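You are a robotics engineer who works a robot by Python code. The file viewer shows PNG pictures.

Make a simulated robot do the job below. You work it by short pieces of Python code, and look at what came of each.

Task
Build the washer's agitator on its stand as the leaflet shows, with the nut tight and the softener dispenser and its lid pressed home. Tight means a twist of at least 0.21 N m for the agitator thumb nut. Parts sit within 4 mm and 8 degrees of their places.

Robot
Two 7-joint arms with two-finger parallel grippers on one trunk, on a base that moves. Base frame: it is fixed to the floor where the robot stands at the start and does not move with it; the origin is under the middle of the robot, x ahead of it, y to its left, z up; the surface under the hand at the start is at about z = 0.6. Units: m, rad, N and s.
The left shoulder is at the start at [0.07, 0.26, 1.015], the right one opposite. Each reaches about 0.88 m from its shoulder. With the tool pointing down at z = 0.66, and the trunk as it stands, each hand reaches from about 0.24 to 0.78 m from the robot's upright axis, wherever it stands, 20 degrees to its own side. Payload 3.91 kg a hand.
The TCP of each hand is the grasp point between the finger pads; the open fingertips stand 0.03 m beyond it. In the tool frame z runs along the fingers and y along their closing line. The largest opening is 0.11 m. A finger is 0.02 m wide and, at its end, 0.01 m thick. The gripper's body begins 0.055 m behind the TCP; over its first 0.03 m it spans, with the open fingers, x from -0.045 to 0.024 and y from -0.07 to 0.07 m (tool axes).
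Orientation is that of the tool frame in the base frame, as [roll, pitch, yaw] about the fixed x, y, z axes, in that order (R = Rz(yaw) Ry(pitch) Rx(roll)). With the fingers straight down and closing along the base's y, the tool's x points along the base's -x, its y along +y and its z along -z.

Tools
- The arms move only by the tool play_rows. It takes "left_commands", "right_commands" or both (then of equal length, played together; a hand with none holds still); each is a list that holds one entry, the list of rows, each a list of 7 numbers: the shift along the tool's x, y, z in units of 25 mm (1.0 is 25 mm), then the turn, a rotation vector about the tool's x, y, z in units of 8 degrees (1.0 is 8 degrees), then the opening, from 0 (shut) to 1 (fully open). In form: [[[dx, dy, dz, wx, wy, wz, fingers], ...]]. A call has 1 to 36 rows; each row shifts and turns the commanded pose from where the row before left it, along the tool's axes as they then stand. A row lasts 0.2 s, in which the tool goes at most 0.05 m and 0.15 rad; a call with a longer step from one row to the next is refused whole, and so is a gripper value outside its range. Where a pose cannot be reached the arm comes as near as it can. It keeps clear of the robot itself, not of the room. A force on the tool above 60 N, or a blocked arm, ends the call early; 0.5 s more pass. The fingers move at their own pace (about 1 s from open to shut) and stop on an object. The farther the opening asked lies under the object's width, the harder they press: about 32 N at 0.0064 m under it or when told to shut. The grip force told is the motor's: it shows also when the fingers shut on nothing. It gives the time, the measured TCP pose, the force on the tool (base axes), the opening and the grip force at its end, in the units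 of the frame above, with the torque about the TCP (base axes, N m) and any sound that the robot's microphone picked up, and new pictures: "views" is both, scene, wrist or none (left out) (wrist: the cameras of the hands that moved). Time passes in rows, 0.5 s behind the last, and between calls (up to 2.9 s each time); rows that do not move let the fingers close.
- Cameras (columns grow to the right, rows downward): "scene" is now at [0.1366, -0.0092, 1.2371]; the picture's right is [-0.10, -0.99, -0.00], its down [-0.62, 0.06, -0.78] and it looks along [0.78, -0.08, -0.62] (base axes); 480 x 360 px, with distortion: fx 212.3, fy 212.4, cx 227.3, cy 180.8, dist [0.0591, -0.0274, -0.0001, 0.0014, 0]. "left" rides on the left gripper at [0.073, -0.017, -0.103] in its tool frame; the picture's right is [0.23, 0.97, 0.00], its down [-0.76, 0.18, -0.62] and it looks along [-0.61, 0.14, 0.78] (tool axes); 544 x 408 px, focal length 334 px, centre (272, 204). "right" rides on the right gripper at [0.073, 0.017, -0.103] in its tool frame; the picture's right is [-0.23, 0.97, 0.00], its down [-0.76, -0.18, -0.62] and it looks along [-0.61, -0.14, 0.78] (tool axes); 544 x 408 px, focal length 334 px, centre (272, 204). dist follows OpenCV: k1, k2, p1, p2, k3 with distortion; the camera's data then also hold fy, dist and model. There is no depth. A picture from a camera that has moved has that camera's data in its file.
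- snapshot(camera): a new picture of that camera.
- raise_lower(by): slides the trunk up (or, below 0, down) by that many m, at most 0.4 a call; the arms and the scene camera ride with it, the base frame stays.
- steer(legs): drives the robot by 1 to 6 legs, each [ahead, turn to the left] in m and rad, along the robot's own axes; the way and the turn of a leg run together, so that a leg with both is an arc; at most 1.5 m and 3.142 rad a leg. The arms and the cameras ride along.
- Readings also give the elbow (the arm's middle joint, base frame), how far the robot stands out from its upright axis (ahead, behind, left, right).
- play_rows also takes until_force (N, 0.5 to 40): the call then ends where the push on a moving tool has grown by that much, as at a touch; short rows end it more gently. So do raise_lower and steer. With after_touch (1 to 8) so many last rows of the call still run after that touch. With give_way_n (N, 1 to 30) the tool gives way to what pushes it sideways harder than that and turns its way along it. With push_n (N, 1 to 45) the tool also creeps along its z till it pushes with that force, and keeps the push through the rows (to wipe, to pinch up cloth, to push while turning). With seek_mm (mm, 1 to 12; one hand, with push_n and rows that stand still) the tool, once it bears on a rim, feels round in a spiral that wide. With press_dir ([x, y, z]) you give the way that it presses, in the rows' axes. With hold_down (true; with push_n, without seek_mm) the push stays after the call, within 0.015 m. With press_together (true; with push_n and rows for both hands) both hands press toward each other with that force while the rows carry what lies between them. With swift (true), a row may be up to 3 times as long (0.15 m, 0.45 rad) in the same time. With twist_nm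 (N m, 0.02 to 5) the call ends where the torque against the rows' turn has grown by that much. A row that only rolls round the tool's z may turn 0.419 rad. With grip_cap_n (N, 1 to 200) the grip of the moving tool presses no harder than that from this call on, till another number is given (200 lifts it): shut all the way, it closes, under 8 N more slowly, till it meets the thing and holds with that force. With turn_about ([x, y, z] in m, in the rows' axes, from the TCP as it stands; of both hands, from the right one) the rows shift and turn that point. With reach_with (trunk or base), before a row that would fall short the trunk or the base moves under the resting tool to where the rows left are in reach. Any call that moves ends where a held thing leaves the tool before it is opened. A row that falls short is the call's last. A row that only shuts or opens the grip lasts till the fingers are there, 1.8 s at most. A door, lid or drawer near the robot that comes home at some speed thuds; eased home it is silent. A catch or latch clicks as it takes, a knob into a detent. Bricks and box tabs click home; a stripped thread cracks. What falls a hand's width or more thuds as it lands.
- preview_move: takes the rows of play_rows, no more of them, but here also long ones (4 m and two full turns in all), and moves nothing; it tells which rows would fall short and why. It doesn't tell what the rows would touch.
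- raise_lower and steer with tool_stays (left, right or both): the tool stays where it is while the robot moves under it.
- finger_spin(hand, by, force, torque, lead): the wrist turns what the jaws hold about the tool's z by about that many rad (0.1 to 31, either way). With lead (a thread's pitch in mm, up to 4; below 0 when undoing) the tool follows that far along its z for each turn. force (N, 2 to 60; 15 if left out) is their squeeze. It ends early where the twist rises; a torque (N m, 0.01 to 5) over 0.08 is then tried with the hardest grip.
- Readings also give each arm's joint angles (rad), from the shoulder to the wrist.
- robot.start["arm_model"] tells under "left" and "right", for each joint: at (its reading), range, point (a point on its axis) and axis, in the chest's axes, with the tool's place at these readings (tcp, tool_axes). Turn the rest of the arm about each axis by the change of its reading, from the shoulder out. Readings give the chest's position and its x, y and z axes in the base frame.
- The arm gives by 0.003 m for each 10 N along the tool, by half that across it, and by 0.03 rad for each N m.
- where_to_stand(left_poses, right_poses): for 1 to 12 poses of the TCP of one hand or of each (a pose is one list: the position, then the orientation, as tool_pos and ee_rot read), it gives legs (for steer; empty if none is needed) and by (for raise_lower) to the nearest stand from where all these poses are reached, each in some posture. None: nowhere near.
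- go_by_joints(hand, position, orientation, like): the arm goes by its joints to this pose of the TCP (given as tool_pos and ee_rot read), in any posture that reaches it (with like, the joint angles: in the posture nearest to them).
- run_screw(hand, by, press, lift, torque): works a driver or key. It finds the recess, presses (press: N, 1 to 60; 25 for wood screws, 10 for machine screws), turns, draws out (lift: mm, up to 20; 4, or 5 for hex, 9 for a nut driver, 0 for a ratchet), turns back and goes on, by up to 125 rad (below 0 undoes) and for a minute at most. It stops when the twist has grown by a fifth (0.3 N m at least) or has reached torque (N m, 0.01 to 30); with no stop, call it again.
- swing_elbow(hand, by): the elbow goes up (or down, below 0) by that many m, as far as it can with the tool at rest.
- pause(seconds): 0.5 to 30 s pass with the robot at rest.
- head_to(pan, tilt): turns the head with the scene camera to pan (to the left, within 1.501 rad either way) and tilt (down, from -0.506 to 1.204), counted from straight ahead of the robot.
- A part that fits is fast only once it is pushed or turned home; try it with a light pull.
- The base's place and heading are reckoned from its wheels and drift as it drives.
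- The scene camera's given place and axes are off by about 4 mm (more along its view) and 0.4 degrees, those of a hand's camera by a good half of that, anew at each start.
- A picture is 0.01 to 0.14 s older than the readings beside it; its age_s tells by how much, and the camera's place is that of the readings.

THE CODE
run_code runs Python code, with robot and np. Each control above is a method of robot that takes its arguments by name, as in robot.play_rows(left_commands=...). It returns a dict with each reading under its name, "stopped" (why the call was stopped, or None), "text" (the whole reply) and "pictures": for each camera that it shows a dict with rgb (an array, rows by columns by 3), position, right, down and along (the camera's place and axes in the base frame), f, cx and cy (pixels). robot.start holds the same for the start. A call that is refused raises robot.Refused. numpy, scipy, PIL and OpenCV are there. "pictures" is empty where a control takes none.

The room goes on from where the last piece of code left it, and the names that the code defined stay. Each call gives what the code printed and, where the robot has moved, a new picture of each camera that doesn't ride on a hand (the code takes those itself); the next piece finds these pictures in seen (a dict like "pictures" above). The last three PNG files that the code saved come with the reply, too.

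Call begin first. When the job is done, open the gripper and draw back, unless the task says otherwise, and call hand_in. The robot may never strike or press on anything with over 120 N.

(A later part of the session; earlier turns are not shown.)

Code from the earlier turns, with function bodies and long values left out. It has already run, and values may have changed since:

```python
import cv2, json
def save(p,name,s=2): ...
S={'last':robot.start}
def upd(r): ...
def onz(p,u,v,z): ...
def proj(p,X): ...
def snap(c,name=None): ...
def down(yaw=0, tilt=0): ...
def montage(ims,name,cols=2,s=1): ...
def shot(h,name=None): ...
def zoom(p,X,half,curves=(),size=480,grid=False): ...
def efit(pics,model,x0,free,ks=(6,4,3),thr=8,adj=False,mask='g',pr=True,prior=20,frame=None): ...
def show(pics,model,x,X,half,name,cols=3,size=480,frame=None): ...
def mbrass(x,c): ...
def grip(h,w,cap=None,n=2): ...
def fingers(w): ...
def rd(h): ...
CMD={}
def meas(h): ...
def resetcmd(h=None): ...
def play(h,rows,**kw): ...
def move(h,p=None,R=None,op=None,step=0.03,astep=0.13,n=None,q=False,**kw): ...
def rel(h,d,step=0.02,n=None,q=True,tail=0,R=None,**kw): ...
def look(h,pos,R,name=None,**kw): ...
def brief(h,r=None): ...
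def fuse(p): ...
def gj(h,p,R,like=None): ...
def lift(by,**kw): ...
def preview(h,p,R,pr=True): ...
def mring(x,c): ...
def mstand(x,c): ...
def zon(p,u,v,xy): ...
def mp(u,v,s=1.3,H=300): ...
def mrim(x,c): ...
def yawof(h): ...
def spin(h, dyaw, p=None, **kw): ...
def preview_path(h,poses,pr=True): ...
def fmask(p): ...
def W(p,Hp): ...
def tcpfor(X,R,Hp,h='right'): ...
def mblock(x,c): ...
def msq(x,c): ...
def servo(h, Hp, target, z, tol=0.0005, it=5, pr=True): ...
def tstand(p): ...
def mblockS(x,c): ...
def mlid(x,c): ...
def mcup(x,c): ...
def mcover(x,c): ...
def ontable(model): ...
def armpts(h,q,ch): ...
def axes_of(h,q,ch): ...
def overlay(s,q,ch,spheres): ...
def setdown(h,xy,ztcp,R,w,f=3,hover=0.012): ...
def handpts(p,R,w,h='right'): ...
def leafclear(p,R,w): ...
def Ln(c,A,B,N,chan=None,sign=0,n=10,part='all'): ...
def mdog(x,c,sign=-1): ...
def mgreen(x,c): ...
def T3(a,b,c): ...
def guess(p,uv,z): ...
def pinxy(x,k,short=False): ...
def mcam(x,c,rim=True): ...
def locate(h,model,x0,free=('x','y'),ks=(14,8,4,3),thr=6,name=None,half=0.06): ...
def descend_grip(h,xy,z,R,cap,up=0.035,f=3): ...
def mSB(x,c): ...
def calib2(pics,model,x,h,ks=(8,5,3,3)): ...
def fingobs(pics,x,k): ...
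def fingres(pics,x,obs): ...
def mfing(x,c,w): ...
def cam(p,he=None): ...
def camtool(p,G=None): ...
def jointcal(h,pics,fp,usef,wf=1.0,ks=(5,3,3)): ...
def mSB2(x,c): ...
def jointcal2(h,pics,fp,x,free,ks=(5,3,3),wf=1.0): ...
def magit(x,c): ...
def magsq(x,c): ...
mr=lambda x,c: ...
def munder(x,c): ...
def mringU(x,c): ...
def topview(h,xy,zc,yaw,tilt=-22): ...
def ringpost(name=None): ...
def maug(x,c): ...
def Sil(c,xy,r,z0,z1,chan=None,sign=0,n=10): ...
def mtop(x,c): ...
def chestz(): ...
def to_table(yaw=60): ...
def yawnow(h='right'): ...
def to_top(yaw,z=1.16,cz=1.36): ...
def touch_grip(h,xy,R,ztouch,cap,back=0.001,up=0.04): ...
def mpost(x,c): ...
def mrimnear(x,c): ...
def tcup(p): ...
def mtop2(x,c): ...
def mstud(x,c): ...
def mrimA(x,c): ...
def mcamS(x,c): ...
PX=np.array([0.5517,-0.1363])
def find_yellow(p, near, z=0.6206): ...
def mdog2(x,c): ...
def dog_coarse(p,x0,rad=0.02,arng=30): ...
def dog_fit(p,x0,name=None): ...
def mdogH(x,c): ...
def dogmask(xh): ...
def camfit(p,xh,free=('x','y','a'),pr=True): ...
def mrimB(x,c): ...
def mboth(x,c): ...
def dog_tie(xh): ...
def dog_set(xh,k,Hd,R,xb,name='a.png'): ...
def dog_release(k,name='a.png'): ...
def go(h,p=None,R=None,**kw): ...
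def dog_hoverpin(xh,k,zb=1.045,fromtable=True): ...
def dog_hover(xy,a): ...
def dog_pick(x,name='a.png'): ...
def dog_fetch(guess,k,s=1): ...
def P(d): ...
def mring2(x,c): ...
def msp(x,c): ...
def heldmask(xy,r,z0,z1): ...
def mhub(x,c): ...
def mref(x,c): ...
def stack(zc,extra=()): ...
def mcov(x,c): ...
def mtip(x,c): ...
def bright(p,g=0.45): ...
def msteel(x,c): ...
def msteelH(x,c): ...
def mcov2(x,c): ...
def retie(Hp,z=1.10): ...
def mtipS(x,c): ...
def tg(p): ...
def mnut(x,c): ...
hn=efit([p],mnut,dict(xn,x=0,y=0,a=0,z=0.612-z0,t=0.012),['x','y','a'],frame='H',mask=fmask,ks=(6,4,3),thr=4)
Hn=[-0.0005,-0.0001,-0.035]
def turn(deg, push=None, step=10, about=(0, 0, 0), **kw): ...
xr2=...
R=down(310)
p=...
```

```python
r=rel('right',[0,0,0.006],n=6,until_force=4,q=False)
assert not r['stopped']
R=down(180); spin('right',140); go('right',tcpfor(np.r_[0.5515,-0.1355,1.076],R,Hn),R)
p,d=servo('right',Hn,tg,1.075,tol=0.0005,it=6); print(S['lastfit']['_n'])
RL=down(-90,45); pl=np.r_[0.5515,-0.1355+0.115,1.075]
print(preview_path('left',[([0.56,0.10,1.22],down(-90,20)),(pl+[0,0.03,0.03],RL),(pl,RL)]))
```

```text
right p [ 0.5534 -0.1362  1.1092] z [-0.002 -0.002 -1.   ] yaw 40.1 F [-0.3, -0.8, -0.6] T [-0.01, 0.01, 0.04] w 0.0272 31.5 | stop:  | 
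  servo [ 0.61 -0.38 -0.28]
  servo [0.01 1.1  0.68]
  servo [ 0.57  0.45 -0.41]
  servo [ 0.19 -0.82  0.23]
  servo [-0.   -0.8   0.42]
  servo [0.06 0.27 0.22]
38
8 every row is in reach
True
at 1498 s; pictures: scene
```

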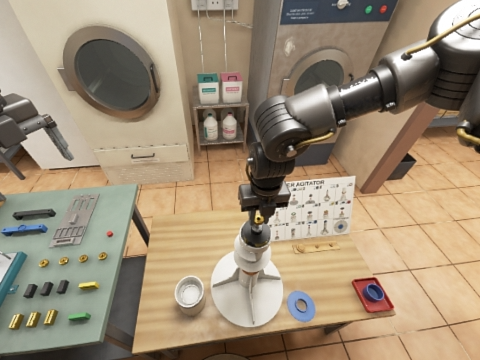

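```python
go('left',[0.56,0.12,1.22],down(-90,20))
go('left',pl+[0,0.03,0.03],RL)
q=look('left',pl,RL); brief('left')
p=shot('right'); w=W(p,Hn); print(w,tg(p))
save(q,'b.png')
a=zoom(q,np.r_[PX,1.072],0.025,(),800)[::-1,::-1]; montage([a],'a.png',cols=1)
```

```text
left p [ 0.5497 -0.0229  1.0727] z [-0.005 -0.709 -0.705] yaw -90.3 F [-0.34, -0.21, -0.05] T [0.01, 0.01, -0.01] w 0.11 0.2 | stop:  | 
[ 0.5526 -0.1357  1.0751] [ 0.5526 -0.1356]
at 1504 s; pictures: scene, b.png, a.png
```

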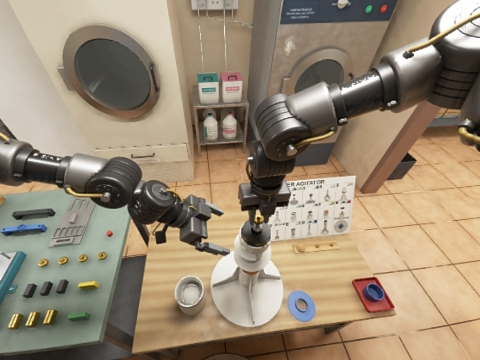

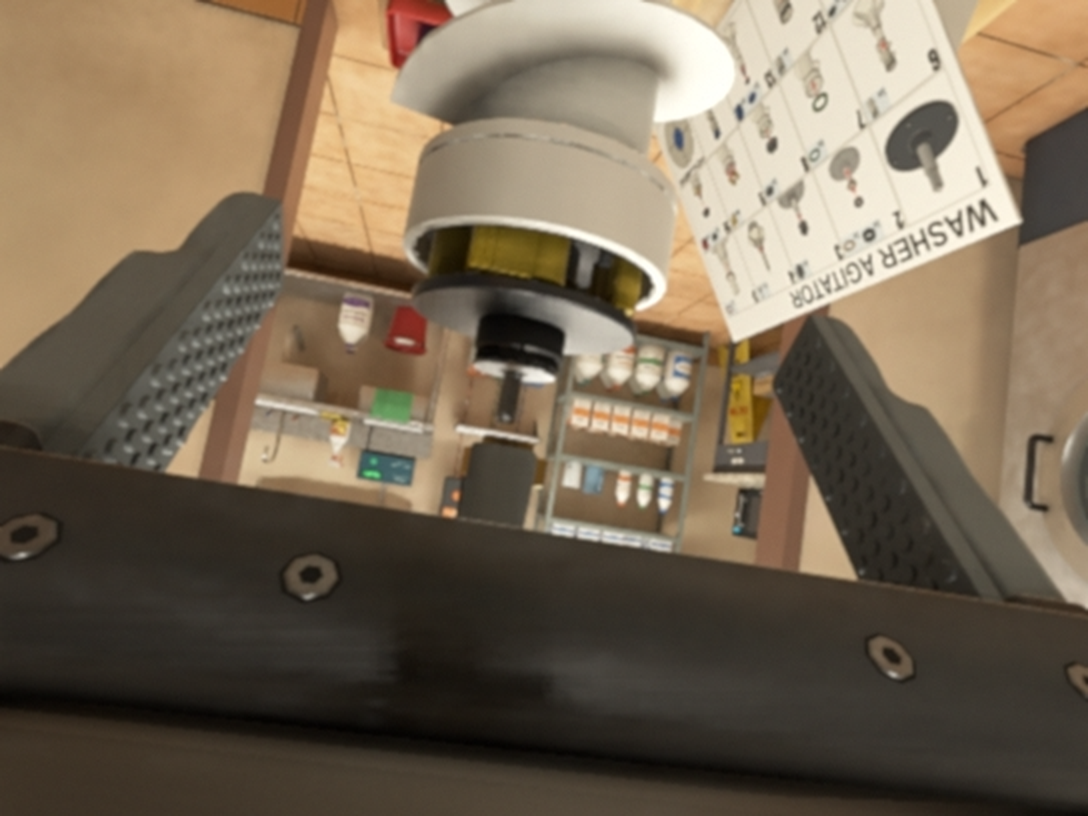

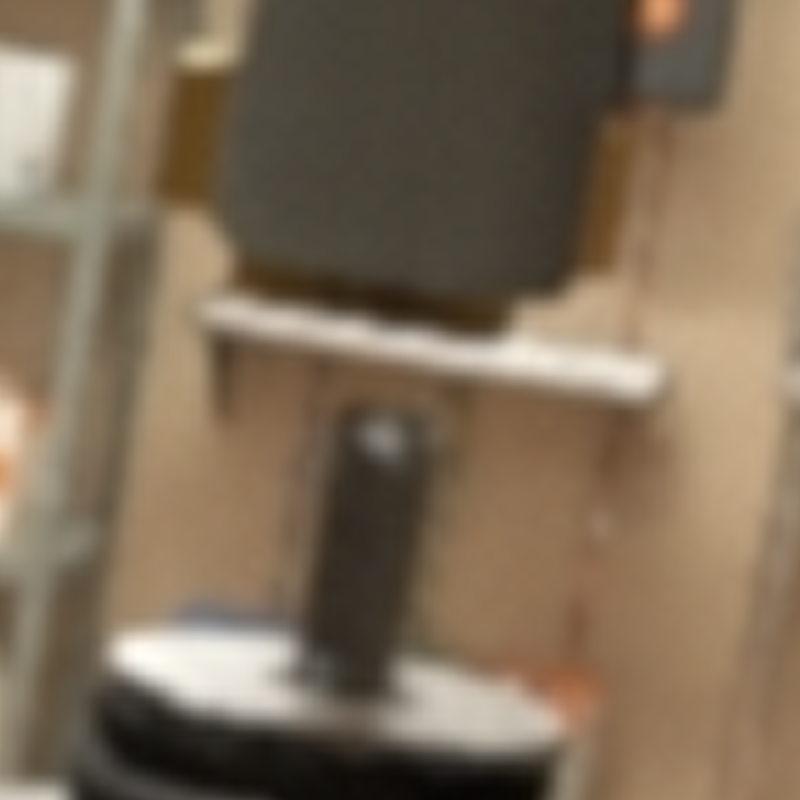

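```python
Hn=[-0.0019,-0.0001,-0.0345]
def sideshot(name):
    q=shot('left'); c=cam(q)
    s=efit([q],lambda x,c:Sil(c,[x['x'],x['y']],x['r'],1.057,1.067,[1,1,1],1),dict(x=0.5515,y=-0.1355,r=0.0038),['x','r'],ks=(5,3),mask=fmask,thr=4,pr=False)
    cur=[np.array([[s['x']+d,s['y'],z] for z in np.arange(1.052,1.095,0.002)]) for d in (-0.0085,0,0.0085)]
    a=zoom(bright(q,0.7),[s['x'],s['y'],1.072],0.022,cur,700)[::-1,::-1]; montage([a],name,cols=1); return q,s
p,d=servo('right',Hn,tg,1.0745,tol=0.0004,it=10)
q,s=sideshot('a.png')
r=rel('right',[0,0,-0.010],n=10,until_force=2.5,q=False)
p=shot('right'); w=W(p,Hn); print(w,np.round((w[:2]-tg(p))*1e3,1),S['lastfit']['_n'])
q,s=sideshot('b.png')
```

```text
servo [-1.38  0.17 -1.09]
  servo [-0.72  0.04 -0.55]
  servo [-0.7   0.28 -0.18]
  servo [ 0.03  0.79 -0.02]
  servo [-0.47  0.11  0.09]
  servo [-0.6   0.22 -0.02]
  servo [ 1.4   0.58 -0.95]
  servo [-0.41 -1.29 -0.7 ]
  servo [-0.21  1.09 -0.44]
  servo [ 0.5  -0.37  1.71]
right p [ 0.55   -0.1359  1.0971] z [ 0.002  0.001 -1.   ] yaw 180.0 F [-0.4, -0.9, -0.1] T [-0.02, 0.01, -0.03] w 0.0272 31.4 | stop:  | 
[ 0.5521 -0.135   1.0628] [-0.7  0.7] 40
at 1513 s; pictures: scene, a.png, b.png
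```

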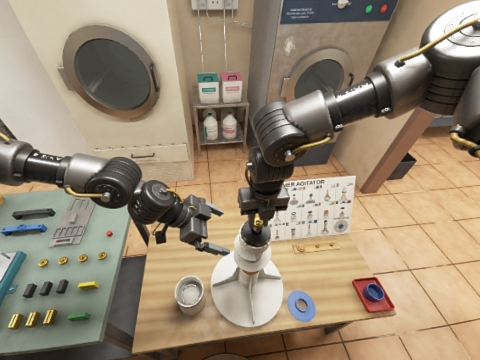

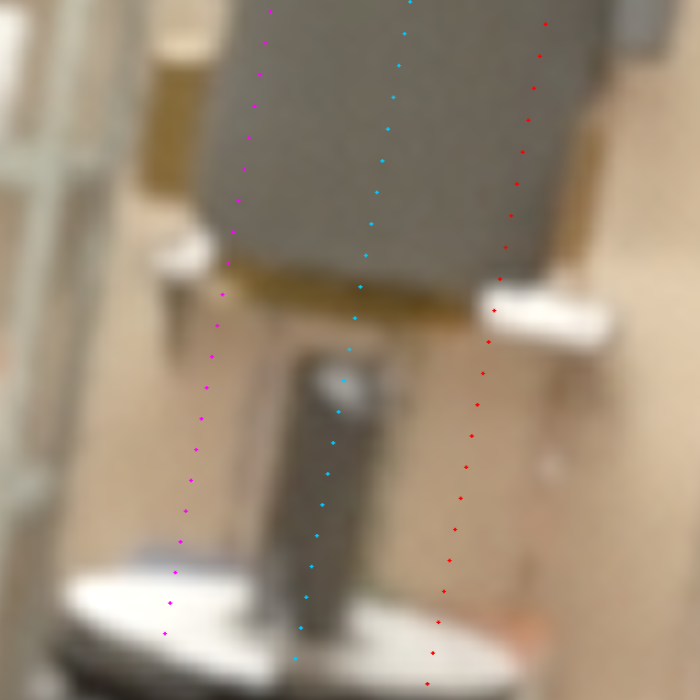

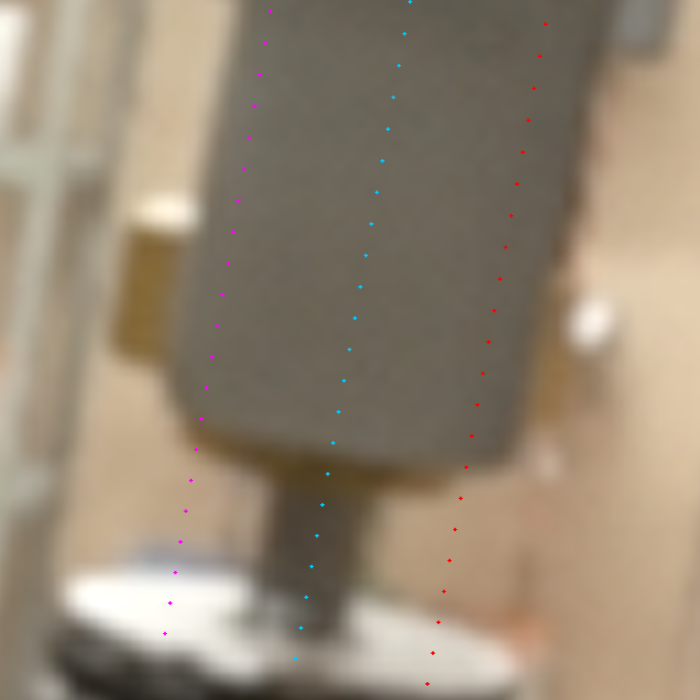

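```python
r=rel('right',[0,0,-0.012],n=12,until_force=3,q=False)
p=shot('right'); w=W(p,Hn); print(w,np.round((w[:2]-tg(p))*1e3,1),S['lastfit']['_n'])
q,s=sideshot('b.png'); show([p],mnut,hn,[0,0,-0.026],0.03,'a.png',size=600,frame='H')
```

```text
right p [ 0.5493 -0.1347  1.0917] z [ 0.002 -0.001 -1.   ] yaw -180.0 F [-0.4, 0.8, 0.9] T [-0.06, 0.05, 0.01] w 0.0272 30.7 | stop: stopped in row 7 (right hand): the force on the tool changed by as much as was asked; the commanded pose now lies on the row's line, as far along as the tool got | 
[ 0.5514 -0.1345  1.057 ] [0.  0.1] 26
at 1514 s; pictures: scene, b.png, a.png
```

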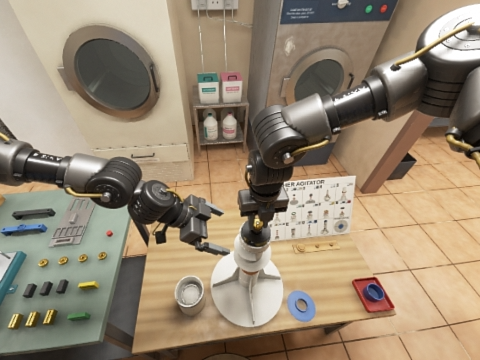

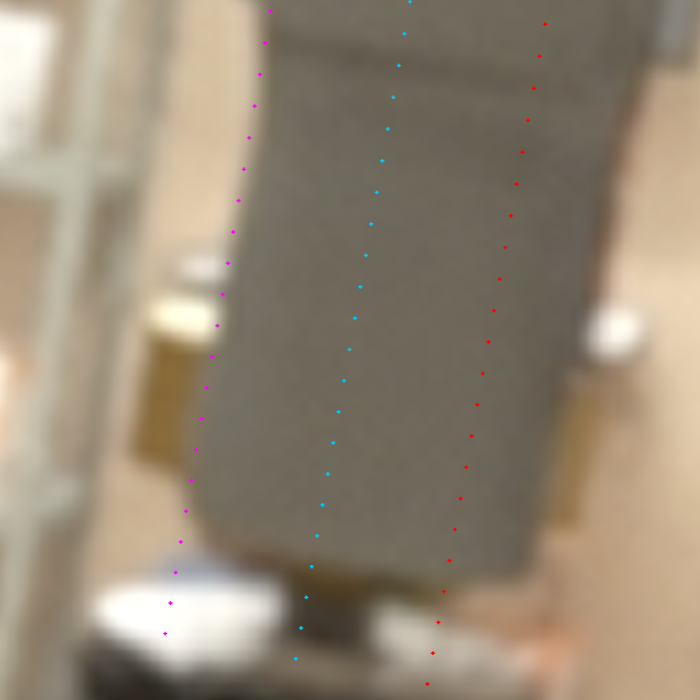

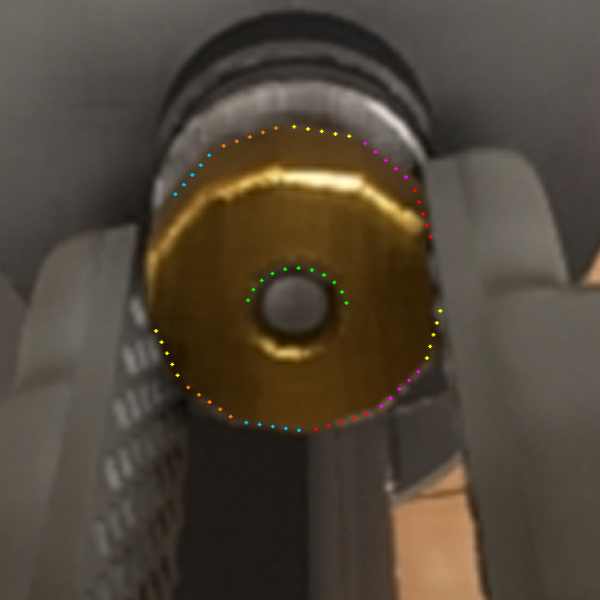

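```python
go('left',pl+[0,0.07,0.0],RL)
r=turn(140,push=4,about=(0.0019,0,0),twist_nm=0.15)
p=shot('right'); w=W(p,Hn); print(w,np.round((w[:2]-tg(p))*1e3,1),S['lastfit']['_n'])
r=rel('right',[0,0,0.005],n=8,until_force=6,q=False)
p=shot('right'); w=W(p,Hn); print(w)
show([p],mnut,hn,[0,0,-0.026],0.03,'a.png',size=600,frame='H')
```

```text
right p [ 0.5514 -0.134   1.0914] z [ 0.003  0.001 -1.   ] yaw 39.8 F [0.5, 0.2, 3.4] T [0.02, -0.08, 0.02] w 0.0272 30.9 | stop:  | 
[ 0.5503 -0.135   1.057 ] [0.8 0.6] 44
right p [ 0.5533 -0.1338  1.0913] z [ 0.001  0.002 -1.   ] yaw 40.2 F [0.3, -0.3, -1.8] T [-0.01, -0.05, 0.01] w 0.0272 31.5 | stop: stopped in row 8 (right hand): the force on the tool changed by as much as was asked; the commanded pose now lies on the row's line, as far along as the tool got | 
[ 0.5518 -0.1348  1.0565]
at 1521 s; pictures: scene, a.png
```

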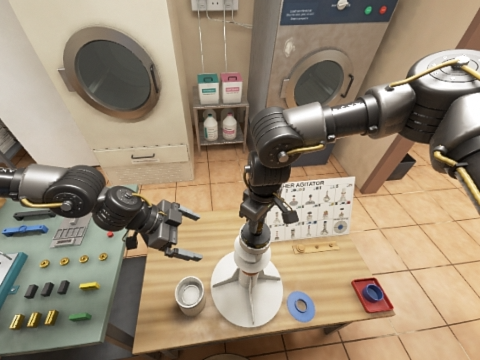

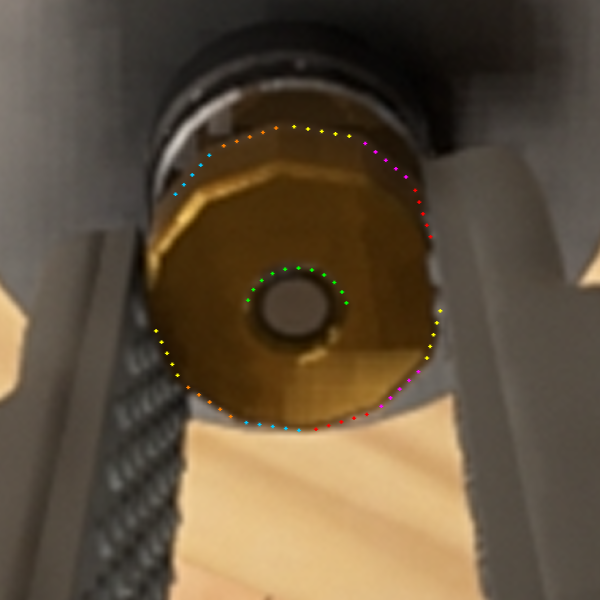

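```python
sc0=seen['scene']['rgb'].copy()
grip('right',0.040,n=3); brief('right')
H0=[0,0,-0.0345]
spin('right',230,np.r_[0.5515,-0.1353,1.091])
p,d=servo('right',H0,tg,1.0555,tol=0.0006,it=5); print(S['lastfit']['_n']); brief('right')
show([p],lambda x,c:mcov(x,c)[:3],S['lastfit'],np.r_[PX,1.05],0.05,'a.png',size=600)
r=upd(robot.finger_spin(hand='right',by=12.5,force=15,torque=0.07,lead=1.25)); resetcmd('right'); print(r['text'])
p=shot('right'); show([p],lambda x,c:mcov(x,c)[:3],S['lastfit'],np.r_[PX,1.05],0.05,'b.png',size=600)
```

```text
right p [ 0.5528 -0.1343  1.0909] z [ 0.001  0.002 -1.   ] yaw 40.2 F [0.19, -0.19, -0.5] T [0.01, 0.01, -0.01] w 0.04 0.1 | stop:  | 
  servo [ 1.56  0.08 -1.79]
  servo [ 0.47  0.19 -0.3 ]
42
right p [ 0.5523 -0.1364  1.0902] z [-0.001 -0.005 -1.   ] yaw -89.8 F [0.0, -0.7, -0.6] T [0.0, 0.03, 0.0] w 0.04 0.0 | stop:  | 
time_s: 1569.4
left_tool_pos: [0.5486, 0.0473, 1.0713]
left_ee_rot: [-3.14, 0.787, 1.569]
left_ft_force: [0.2, -0.2, 0.0]
left_mean force: [0.13, 0.02, 0.2]
left_torque: [0.0, 0.01, 0.0]
left_grip_width: 0.11
left_finger_force: 0.0
left_joint angles: [1.564, 0.75, -2.042, 2.18, -0.375, -0.155, 1.344]
left_elbow: [0.5456, 0.4497, 1.3535]
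right_tool_pos: [0.5524, -0.1375, 1.0875]
right_ee_rot: [3.132, 0.002, -1.511]
right_ft_force: [0.6, -0.5, -1.0]
right_mean force: [0.24, -0.04, -0.17]
right_torque: [0.0, -0.02, -0.04]
right_grip_width: 0.0423
right_finger_force: 0.0
right_joint angles: [1.606, 0.229, -1.677, 1.873, -1.464, 0.012, 1.433]
right_elbow: [0.5023, -0.3668, 1.3783]
trunk travel left (down, up): [-0.872, 0.068]
robot x, y, heading: [0.1113, 0.0155, -0.151]
stands out: [0.519, 0.284, 0.575, 0.373]
chest position: [0.1111, 0.0128, 1.3693]
chest axes: [[0.989, -0.148, -0.0002], [0.148, 0.989, -0.0001], [0.0002, 0.0001, 1.0]]
head pan, tilt: [0.002, 0.799]
fingers rolled: 12.497
strokes: 5
at 1569 s; pictures: scene, a.png, b.png
```

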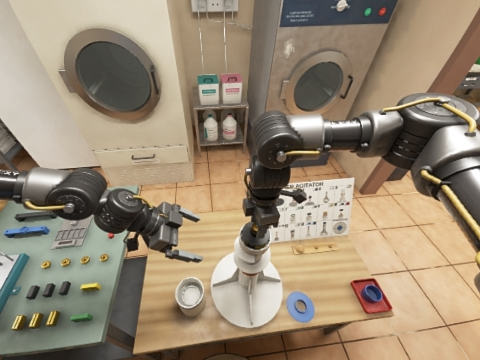

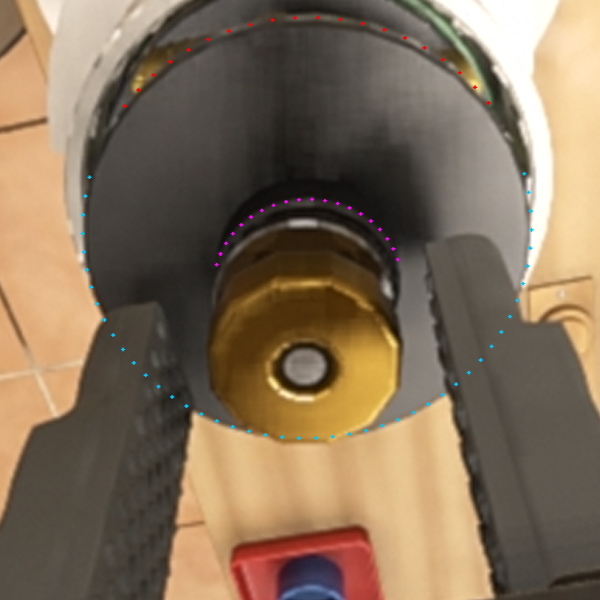

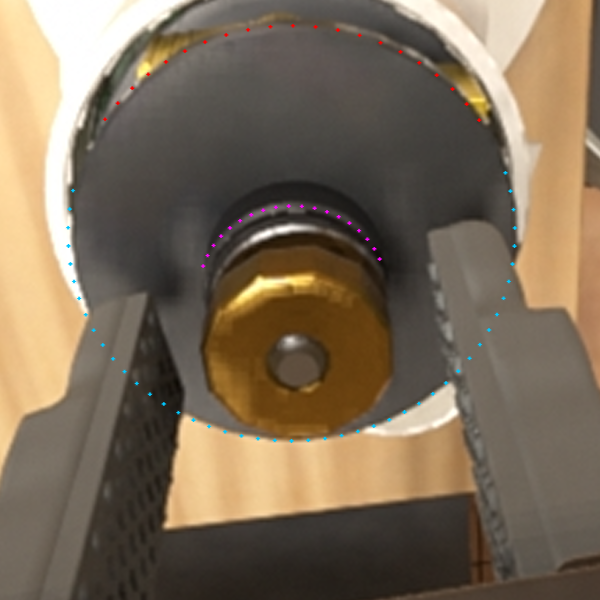

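```python
r=upd(robot.finger_spin(hand='right',by=18,force=15,torque=0.07,lead=1.25)); resetcmd('right'); brief('right')
p=shot('right'); print(W(p,H0),tg(p)); show([p],lambda x,c:mcov(x,c)[:3],S['lastfit'],np.r_[PX,1.05],0.05,'b.png',size=600)
q=shot('left'); montage([zoom(bright(q,0.7),np.r_[PX,1.058],0.03,(),600)[::-1,::-1]],'a.png',cols=1)
```

```text
right p [ 0.5539 -0.1354  1.085 ] z [-0.02  -0.002 -1.   ] yaw -168.0 F [0.0, -0.05, 0.23] T [-0.04, -0.02, -0.03] w 0.0423 0.0 | stop: the twist at the wrist rose to the torque asked for | fingers rolled: 8.5 ; strokes: 5 ; stopped: the twist at the wrist rose to the torque asked for
[ 0.5533 -0.135   1.0506] [ 0.5535 -0.1359]
at 1615 s; pictures: scene, b.png, a.png
```

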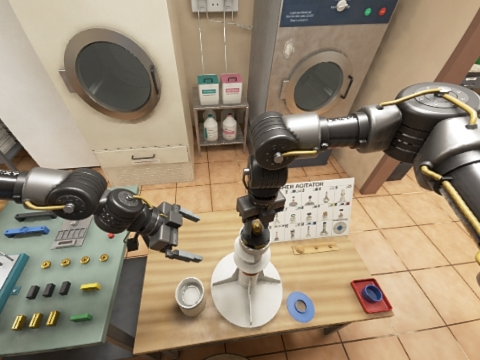

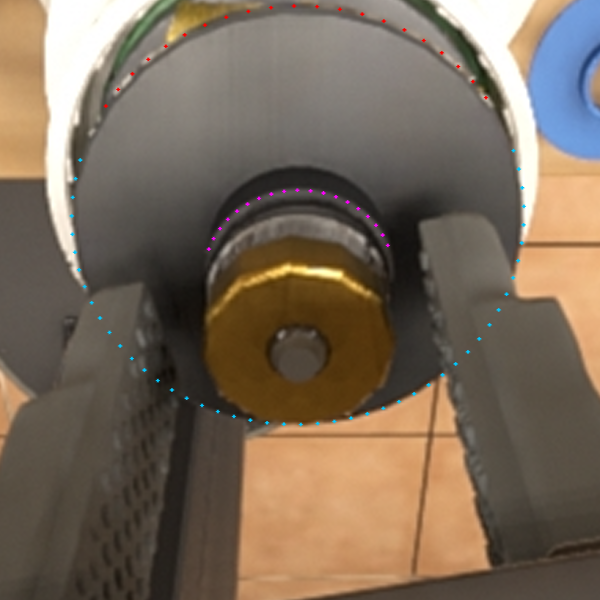

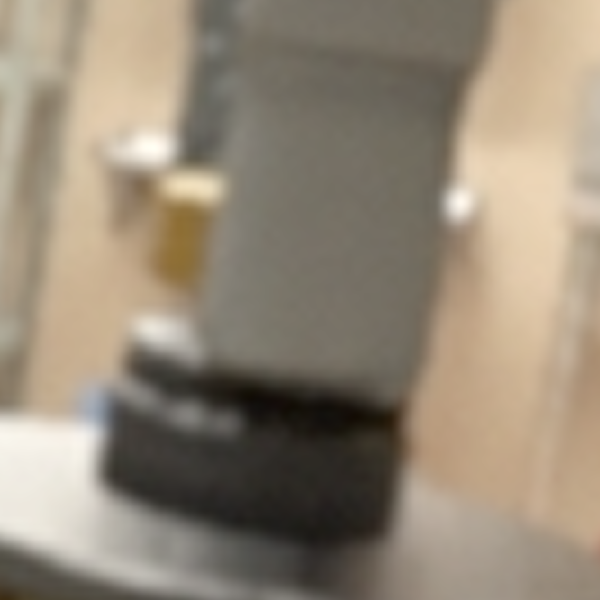

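```python
R=down(200); go('right',np.r_[0.552,-0.1356,1.0865],R,n=3)
p,d=servo('right',H0,tg,1.052,tol=0.0006,it=5); c0=tg(p)
best=None
for a in (0,10,20):
    x=efit([p],mnut,dict(x=c0[0],y=c0[1],z=1.0648,t=0.0085,rf=0.0138,ri=0.0048,a=a,ch=[-1,0,1.5]),['x','y','a'],ks=(4,3,2),mask=fmask,thr=4)
    if best is None or x['_n']>best['_n']: best=x
show([p],mnut,best,np.r_[PX,1.06],0.025,'a.png',size=600); print(c0)
```

```text
servo [ 1.39 -0.79 -0.36]
  servo [ 0.71 -0.37 -0.05]
  servo [ 0.96 -0.32  0.37]
  servo [0.5  0.46 0.47]
  servo [-1.34 -0.57  0.72]
{'x': 0.5518, 'y': -0.1355, 'a': 0.1823} med 0.55 inl 27/41
{'x': 0.5518, 'y': -0.1361, 'a': 10.7831} med 0.54 inl 30/46
{'x': 0.5516, 'y': -0.1351, 'a': 20.9571} med 0.28 inl 30/42
[ 0.5534 -0.1355]
at 1620 s; pictures: scene, a.png
```

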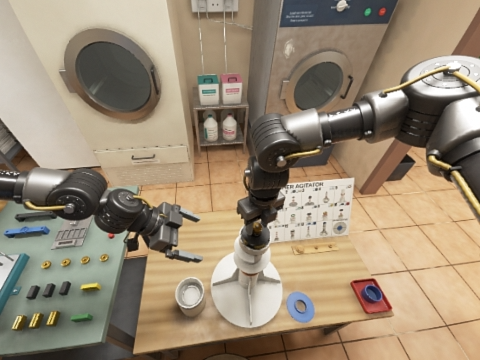

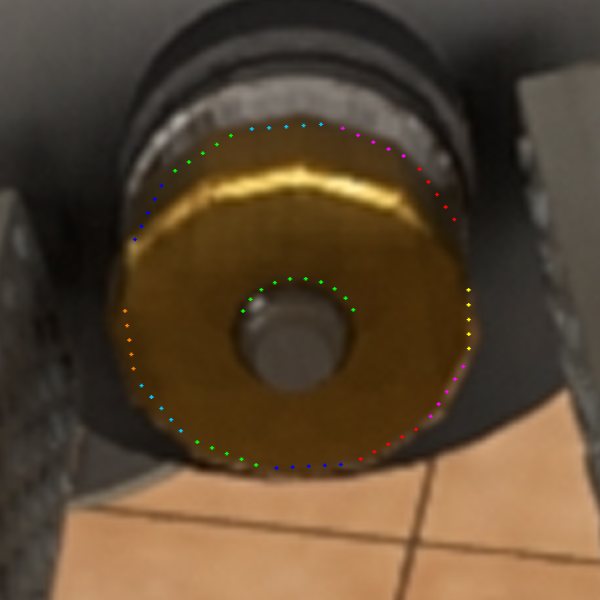

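```python
u0,v0,s_,sz=p['zm']
def unz(u,v,z): return onz(p,u0+(u-sz/2)/s_,v0+(v-sz/2)/s_,z)
ct=unz(297,350,1.071); print('tip',ct)
for uv in [(133,245),(205,190),(302,174),(400,200)]:
    X=unz(*uv,1.0648); d=X[:2]-ct[:2]; print(np.linalg.norm(d),np.degrees(np.arctan2(d[1],d[0]))%30)
print(W(p,H0), meas('right')[0])
```

```text
tip [ 0.554  -0.1359  1.071 ]
0.014328114474602593 12.505951720951188
0.012936535848685808 10.5387596986414
0.012140939323196155 5.079368654301
0.012750747302683555 27.70781867283263
[ 0.5548 -0.1349  1.0513] [ 0.5543 -0.1348  1.0857]
at 1620 s; pictures: none, as the robot has not moved
```

```python
rel('right',[-0.0006,-0.0007,0.0005],n=2,tail=1)
grip('right',0.0,cap=200,n=4); brief('right')
def tq(n=3):
    v=[]
    for i in range(n):
        r=upd(robot.pause(seconds=0.5)); v.append(r['right_torque'][2])
    return v
T0=tq(4); print('zero',T0)
LOG=[]
for i in range(30):
    r=upd(robot.play_rows(right_commands=[[[0,0,0,0,0,2/8,0],[0,0,0,0,0,0,0]]])); resetcmd('right')
    t=[r['right_torque'][2]]+tq(2); y=np.degrees(np.arctan2(-CMD['right'][1][0,1],CMD['right'][1][1,1]))
    LOG.append((y,np.mean(t))); print(i,'yaw %.1f'%y,t,r['right_grip_width'],r['right_ft_force'],[l for l in r['text'].split('\n') if 'sound' in l.lower() or 'heard' in l.lower()])
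    if abs(np.mean(t))>0.27 or r['stopped']: break
brief('right')
```

```text
right p [ 0.5541 -0.1359  1.0876] z [ 0.002  0.002 -1.   ] yaw -160.1 F [-0.19, 0.17, 0.17] T [-0.02, -0.03, -0.02] w 0.0283 31.8 | stop:  | 
zero [0.02, -0.05, 0.01, 0.0]
0 yaw -162.2 [-0.03, -0.05, -0.03] 0.0278 [-0.9, 0.1, 1.3] []
1 yaw -164.0 [0.04, 0.02, 0.01] 0.0268 [0.2, -0.7, 0.5] []
2 yaw -166.0 [0.05, 0.01, 0.02] 0.0268 [-1.3, 0.3, 1.0] []
3 yaw -168.1 [0.06, -0.02, 0.03] 0.0268 [0.6, -0.2, 0.7] []
4 yaw -170.1 [0.04, 0.04, 0.04] 0.0268 [-0.6, 0.3, 0.5] []
5 yaw -172.0 [0.01, 0.02, 0.03] 0.0268 [0.5, 0.5, 0.4] []
6 yaw -174.0 [0.07, 0.01, 0.03] 0.0268 [0.0, 0.4, 0.0] []
7 yaw -176.0 [0.02, 0.02, 0.05] 0.0268 [0.3, -0.1, 0.2] []
8 yaw -177.9 [0.01, 0.04, 0.03] 0.0268 [1.3, 0.2, 0.6] []
9 yaw 180.0 [0.02, 0.01, 0.02] 0.0268 [0.3, -0.2, -0.4] []
10 yaw 178.1 [0.1, 0.02, 0.06] 0.0268 [0.2, 0.6, -2.5] []
11 yaw 175.9 [0.04, 0.04, 0.06] 0.0268 [0.0, 0.3, -3.3] []
12 yaw 174.0 [0.07, 0.05, 0.05] 0.0268 [-0.2, 1.0, -3.2] []
13 yaw 172.1 [0.04, 0.07, 0.02] 0.0268 [-0.4, 0.1, -2.4] []
14 yaw 170.2 [0.06, 0.03, 0.06] 0.0268 [-0.1, -0.5, -3.3] []
15 yaw 167.9 [0.02, 0.01, 0.04] 0.0268 [-0.3, 0.2, -2.6] []
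16 yaw 165.9 [0.01, 0.04, 0.04] 0.0268 [0.3, 1.2, -2.9] []
17 yaw 164.0 [0.03, 0.05, 0.07] 0.0268 [0.2, -0.4, -0.5] []
18 yaw 162.0 [0.1, 0.03, 0.03] 0.0268 [-0.3, 0.2, -0.5] []
19 yaw 160.0 [0.08, 0.02, 0.03] 0.0268 [-0.3, 0.4, 0.1] []
20 yaw 158.0 [0.07, 0.05, 0.06] 0.0268 [-0.7, -0.5, -1.0] []
21 yaw 156.1 [0.04, 0.07, 0.03] 0.0268 [0.5, 0.5, 0.3] []
22 yaw 153.9 [0.05, 0.04, 0.05] 0.0268 [0.3, 0.3, 0.2] []
23 yaw 152.0 [0.09, 0.02, 0.05] 0.0268 [0.3, 1.3, -0.5] []
24 yaw 150.1 [0.09, 0.09, 0.09] 0.0268 [-0.3, -0.2, -0.1] []
25 yaw 148.1 [0.06, 0.04, 0.04] 0.0268 [-0.2, -0.1, -0.1] []
26 yaw 146.3 [0.05, 0.07, 0.03] 0.0268 [-0.3, 0.7, -0.5] []
27 yaw 143.8 [0.08, 0.07, 0.04] 0.0268 [0.2, 0.4, 0.9] []
28 yaw 142.0 [0.06, 0.07, 0.06] 0.0268 [0.1, 0.0, 0.3] []
29 yaw 140.1 [0.05, 0.08, 0.04] 0.0268 [-1.3, 0.5, 0.8] []
right p [ 0.5543 -0.1377  1.0877] z [-0.003  0.001 -1.   ] yaw 140.0 F [-0.21, 0.45, -0.07] T [0.05, 0.03, 0.04] w 0.0268 31.9 | stop:  |
at 1671 s; pictures: scene
```

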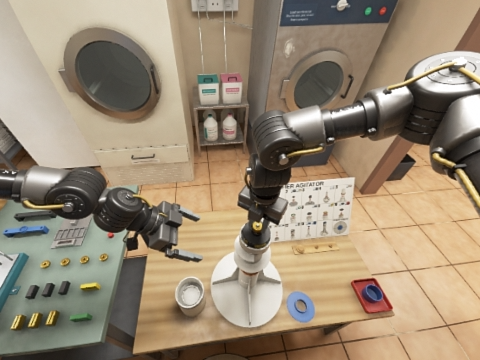

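```python
def tighten(n,step,lim):
    for i in range(n):
        r=upd(robot.play_rows(right_commands=[[[0,0,0,0,0,step/8,0],[0,0,0,0,0,0,0]]])); resetcmd('right')
        ex=[l for l in r['text'].split('\n') if any(k in l.lower() for k in ('sound','heard','crack','click'))]
        t=[r['right_torque'][2]]+tq(2); y=np.degrees(np.arctan2(-CMD['right'][1][0,1],CMD['right'][1][1,1]))
        LOG.append((y,np.mean(t))); print(i,'yaw %.1f'%y,'%.3f'%np.mean(t),t,r['right_grip_width'],r['right_ft_force'],ex)
        if abs(np.mean(t))>lim or r['stopped'] or ex: break
tighten(24,4,0.25)
brief('right')
p=shot('right'); show([p],lambda x,c:mcov(x,c)[:3],S['lastfit'],np.r_[PX,1.05],0.05,'b.png',size=600)
s1=snap('scene')['rgb']; montage([sc0[230:340,190:310],s1[230:340,190:310]],'a.png',s=4)
```

```text
0 yaw 135.9 0.040 [0.08, 0.01, 0.03] 0.0268 [-0.2, 0.8, 1.3] []
1 yaw 132.2 0.043 [0.08, 0.03, 0.02] 0.0268 [-0.3, 0.7, -2.2] []
2 yaw 128.0 0.060 [0.09, 0.06, 0.03] 0.0268 [-0.3, 0.8, -3.0] []
3 yaw 124.2 0.057 [0.08, 0.06, 0.03] 0.0268 [-0.5, 0.0, -2.7] []
4 yaw 119.7 0.060 [0.05, 0.08, 0.05] 0.0268 [0.2, 0.4, -2.6] []
5 yaw 116.1 0.070 [0.14, 0.01, 0.06] 0.0268 [-0.4, -0.5, -4.3] []
6 yaw 111.8 0.070 [0.08, 0.1, 0.03] 0.0268 [0.1, 0.4, -0.1] []
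7 yaw 107.9 0.070 [0.09, 0.06, 0.06] 0.0268 [0.1, -0.2, -2.8] []
8 yaw 103.9 0.073 [0.1, 0.06, 0.06] 0.0268 [0.3, -0.6, -0.6] []
9 yaw 99.8 0.070 [0.08, 0.08, 0.05] 0.0268 [-0.1, 0.4, -0.5] []
10 yaw 96.0 0.070 [0.09, 0.05, 0.07] 0.0268 [-0.8, -0.8, -0.3] []
11 yaw 92.0 0.077 [0.12, 0.04, 0.07] 0.0268 [-1.0, 0.0, 0.3] []
12 yaw 88.3 0.107 [0.14, 0.08, 0.1] 0.0268 [-0.8, 0.6, 0.3] []
13 yaw 83.9 0.060 [0.06, 0.06, 0.06] 0.0268 [-0.6, 0.5, 0.5] []
14 yaw 79.9 0.080 [0.12, 0.06, 0.06] 0.0268 [-1.3, 1.4, 0.8] []
15 yaw 76.4 0.080 [0.14, 0.07, 0.03] 0.0268 [-0.4, 1.3, 0.1] []
16 yaw 71.8 0.093 [0.09, 0.09, 0.1] 0.0268 [-0.7, -0.1, -0.5] []
17 yaw 68.4 0.107 [0.14, 0.07, 0.11] 0.0268 [-0.9, 0.1, 0.1] []
18 yaw 63.9 0.103 [0.11, 0.08, 0.12] 0.0268 [-1.0, 0.3, -1.3] []
19 yaw 60.1 0.120 [0.16, 0.08, 0.12] 0.0268 [-0.8, 0.0, -0.2] []
20 yaw 56.5 0.117 [0.19, 0.1, 0.06] 0.0268 [-0.1, 0.1, -0.2] []
21 yaw 52.3 0.100 [0.15, 0.1, 0.05] 0.0268 [-0.4, -0.5, -2.6] []
22 yaw 48.2 0.123 [0.18, 0.09, 0.1] 0.0268 [-0.8, 0.2, -3.0] []
23 yaw 44.2 0.123 [0.17, 0.08, 0.12] 0.0268 [-0.9, 0.0, -3.3] []
right p [ 0.5541 -0.1359  1.0876] z [-0.004 -0.001 -1.   ] yaw 43.9 F [-0.56, 0.36, -2.77] T [0.0, 0.03, 0.12] w 0.0268 31.5 | stop:  |
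at 1710 s; pictures: scene, b.png, a.png
```

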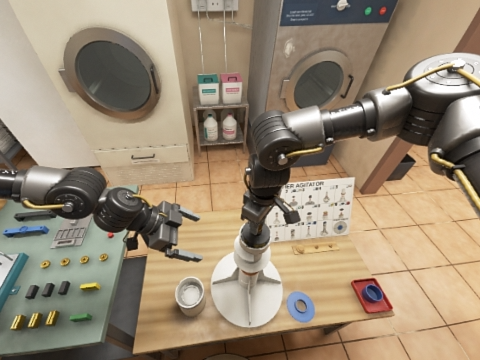

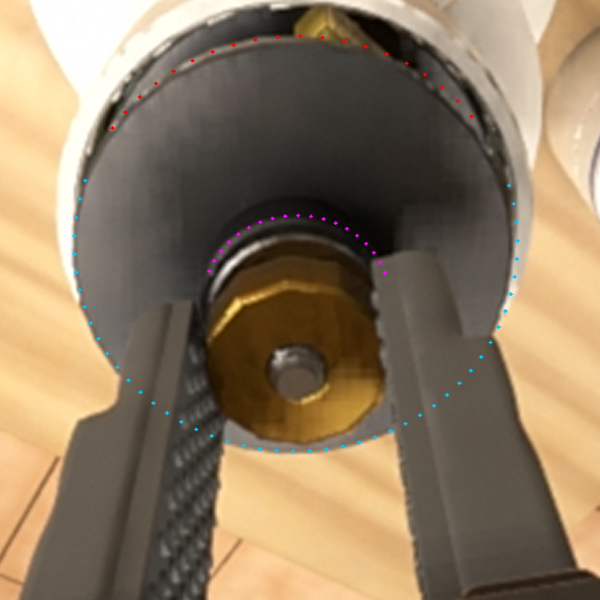

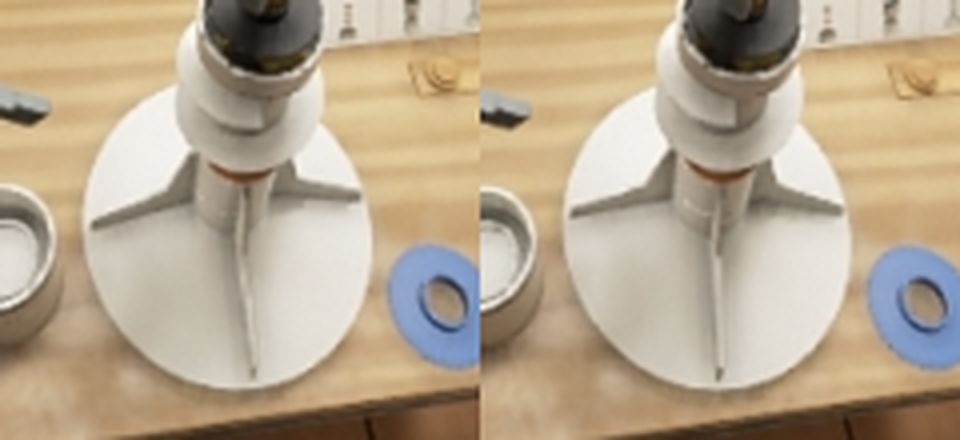

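```python
def vaneprof(sp):
    th=np.radians(np.arange(100,260,0.25)); rr=np.linspace(0.115,0.14,8)
    X=np.array([[0.552+r*np.cos(t),-0.1357+r*np.sin(t),0.632] for t in th for r in rr])
    uv=proj(cam(sp),X).astype(np.float32); g=sp['rgb'].astype(np.float32).mean(2)
    v=cv2.remap(g,uv[:,0].reshape(len(th),-1),uv[:,1].reshape(len(th),-1),cv2.INTER_CUBIC).mean(1)
    return np.degrees(th),v
def vane():
    sp=snap('scene'); t,v=vaneprof(sp)
    from scipy.ndimage import gaussian_filter1d as gf
    d=gf(v,2)-gf(v,20); m=(t>140)&(t<215); return t[m][np.argmin(d[m])]
print(vane())
grip('right',0.040,n=3); brief('right'); print(vane())
spin('right',240,np.r_[0.5532,-0.1357,1.0865])
p,d=servo('right',H0,tg,1.052,tol=0.0008,it=4); print(S['lastfit']['_n']); brief('right')
show([p],lambda x,c:mcov(x,c)[:3],S['lastfit'],np.r_[PX,1.05],0.05,'b.png',size=600)
```

```text
170.0
right p [ 0.5529 -0.1358  1.0866] z [-0.004 -0.001 -1.   ] yaw 43.9 F [-0.33, 0.35, -1.03] T [0.01, -0.01, 0.0] w 0.0401 0.1 | stop:  | 
170.5
  servo [-0.03  1.06 -0.2 ]
  servo [ 0.72 -0.22  0.54]
40
right p [ 0.5529 -0.1351  1.086 ] z [ 0.003  0.005 -1.   ] yaw -76.3 F [-0.5, -0.5, -0.8] T [0.03, -0.04, -0.01] w 0.0401 0.1 | stop:  |
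at 1719 s; pictures: scene, b.png
```

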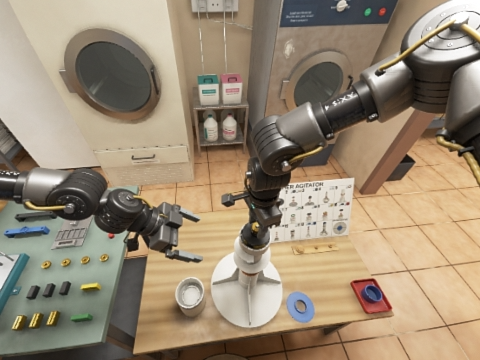

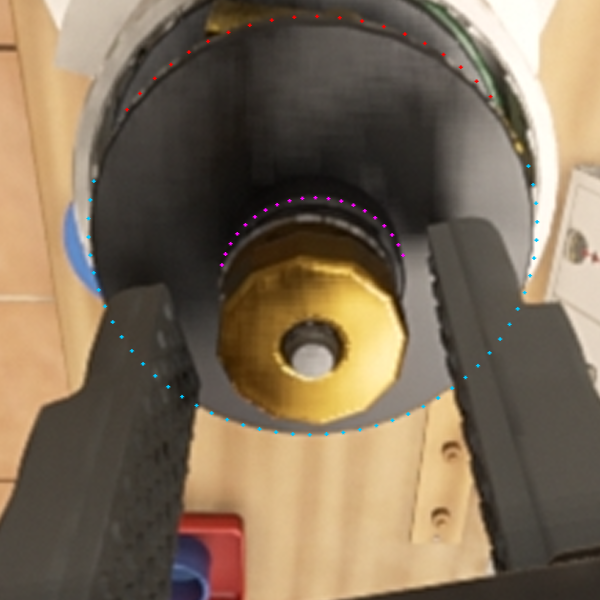

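```python
grip('right',0.0,cap=200,n=4); brief('right'); print(tq(2))
r=turn(108,step=3,twist_nm=0.28); print(r['right_torque'],tq(4),vane())
```

```text
right p [ 0.5531 -0.1349  1.0859] z [ 0.002  0.004 -1.   ] yaw -76.2 F [-0.21, 0.0, 0.04] T [-0.01, 0.0, 0.01] w 0.0286 31.9 | stop:  | 
[0.03, 0.01]
right p [ 0.5539 -0.1361  1.0857] z [ 0.     0.003 -1.   ] yaw -103.2 F [0.1, -0.2, -0.4] T [-0.02, 0.0, -0.03] w 0.0273 32.5 | stop: stopped in row 11 (right hand): the torque grew by the amount asked; the commanded pose is now the measured one | 
[-0.02, 0.0, -0.03] [-0.02, 0.01, -0.01, 0.03] 171.25
at 1727 s; pictures: scene
```

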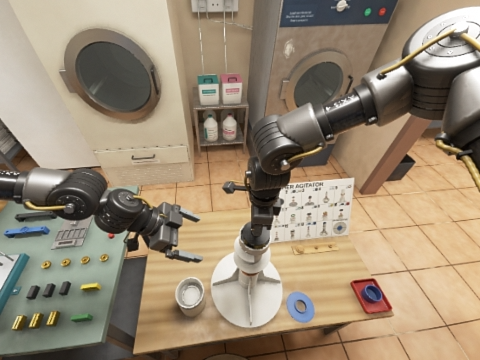

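```python
y0=yawnow()
r=turn(27,step=0.75,twist_nm=0.33); print(y0-yawnow(),r['right_torque'],tq(2),vane())
print([l for l in r['text'].split('\n') if not any(l.startswith(k) for k in ['left_','right_'])])
```

```text
right p [ 0.5541 -0.1362  1.0857] z [-0.002  0.002 -1.   ] yaw -126.5 F [-0.3, -0.5, -0.6] T [0.01, -0.01, 0.15] w 0.0273 32.0 | stop: stopped in row 34 (right hand): the torque grew by the amount asked; the commanded pose is now the measured one | 
23.35967394888371 [0.01, -0.01, 0.15] [0.16, 0.14] 169.75
['time_s: 1738.4', "right joints allow a turn about the tool's z of: [4.014, -2.094]", 'trunk travel left (down, up): [-0.88, 0.06]', 'robot x, y, heading: [0.1113, 0.0155, -0.151]', 'stands out: [0.535, 0.284, 0.575, 0.358]', 'chest position: [0.1115, 0.013, 1.3699]', 'chest axes: [[0.989, -0.148, 0.0], [0.148, 0.989, -0.0002], [0.0, 0.0002, 1.0]]', 'head pan, tilt: [0.002, 0.799]', 'stopped in row 34 (right hand): the torque grew by the amount asked; the commanded pose is now the measured one']
at 1739 s; pictures: scene
```

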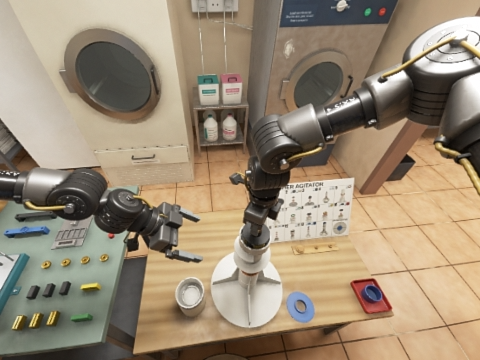

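```python
hist=[]
for i in range(14):
    r=upd(robot.play_rows(right_commands=[[[0,0,0,0,0,3/8,0]]])); resetcmd('right')
    ex=[l for l in r['text'].split('\n') if any(k in l.lower() for k in ('sound','heard','crack','click'))]
    t=[r['right_torque'][2]]+tq(1); hist.append(t[0])
    print(i,'yaw %.1f'%yawnow(),t,r['right_grip_width'],r['right_ft_force'],ex)
    if ex or r['stopped'] or (len(hist)>=2 and np.mean(hist[-2:])>0.30) or t[0]>0.36: break
print(vane())
```

```text
0 yaw 231.5 [0.51, 0.52] 0.0272 [-0.1, -0.4, -0.1] []
167.5
at 1741 s; pictures: scene
```

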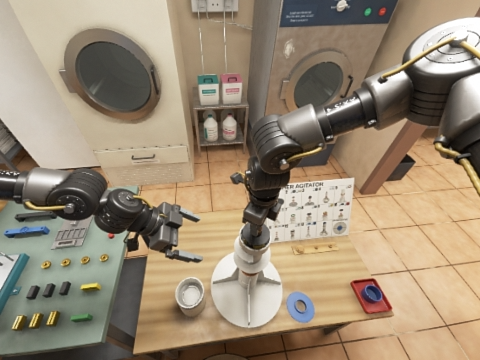

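```python
r=upd(robot.play_rows(right_commands=[[[0,0,0,0,0,-0.5/8,0]]])); resetcmd('right'); print(r['right_torque'])
grip('right',0.045,n=3); brief('right'); print(vane())
rel('right',[0,0,0.02],n=3)
go('right',np.r_[0.553,-0.1357,1.125],down(230)); grip('right',0.09)
p=shot('right'); save(p,'b.png'); print(tg(p))
go('right',np.r_[0.553,-0.1357,1.22],down(230))
q=look('left',pl+[0,0,-0.005],RL)
a=zoom(bright(q,0.7),np.r_[PX,1.045],0.055,(),800)[::-1,::-1]; montage([a],'a.png',cols=1)
```

```text
[0.04, 0.05, 0.39]
right p [ 0.5546 -0.1354  1.0855] z [-0.002  0.001 -1.   ] yaw -129.0 F [0.06, 0.17, -0.62] T [0.02, 0.03, -0.01] w 0.045 0.1 | stop:  | 
170.75000000000003
[ 0.5531 -0.1363]
at 1749 s; pictures: scene, b.png, a.png
```

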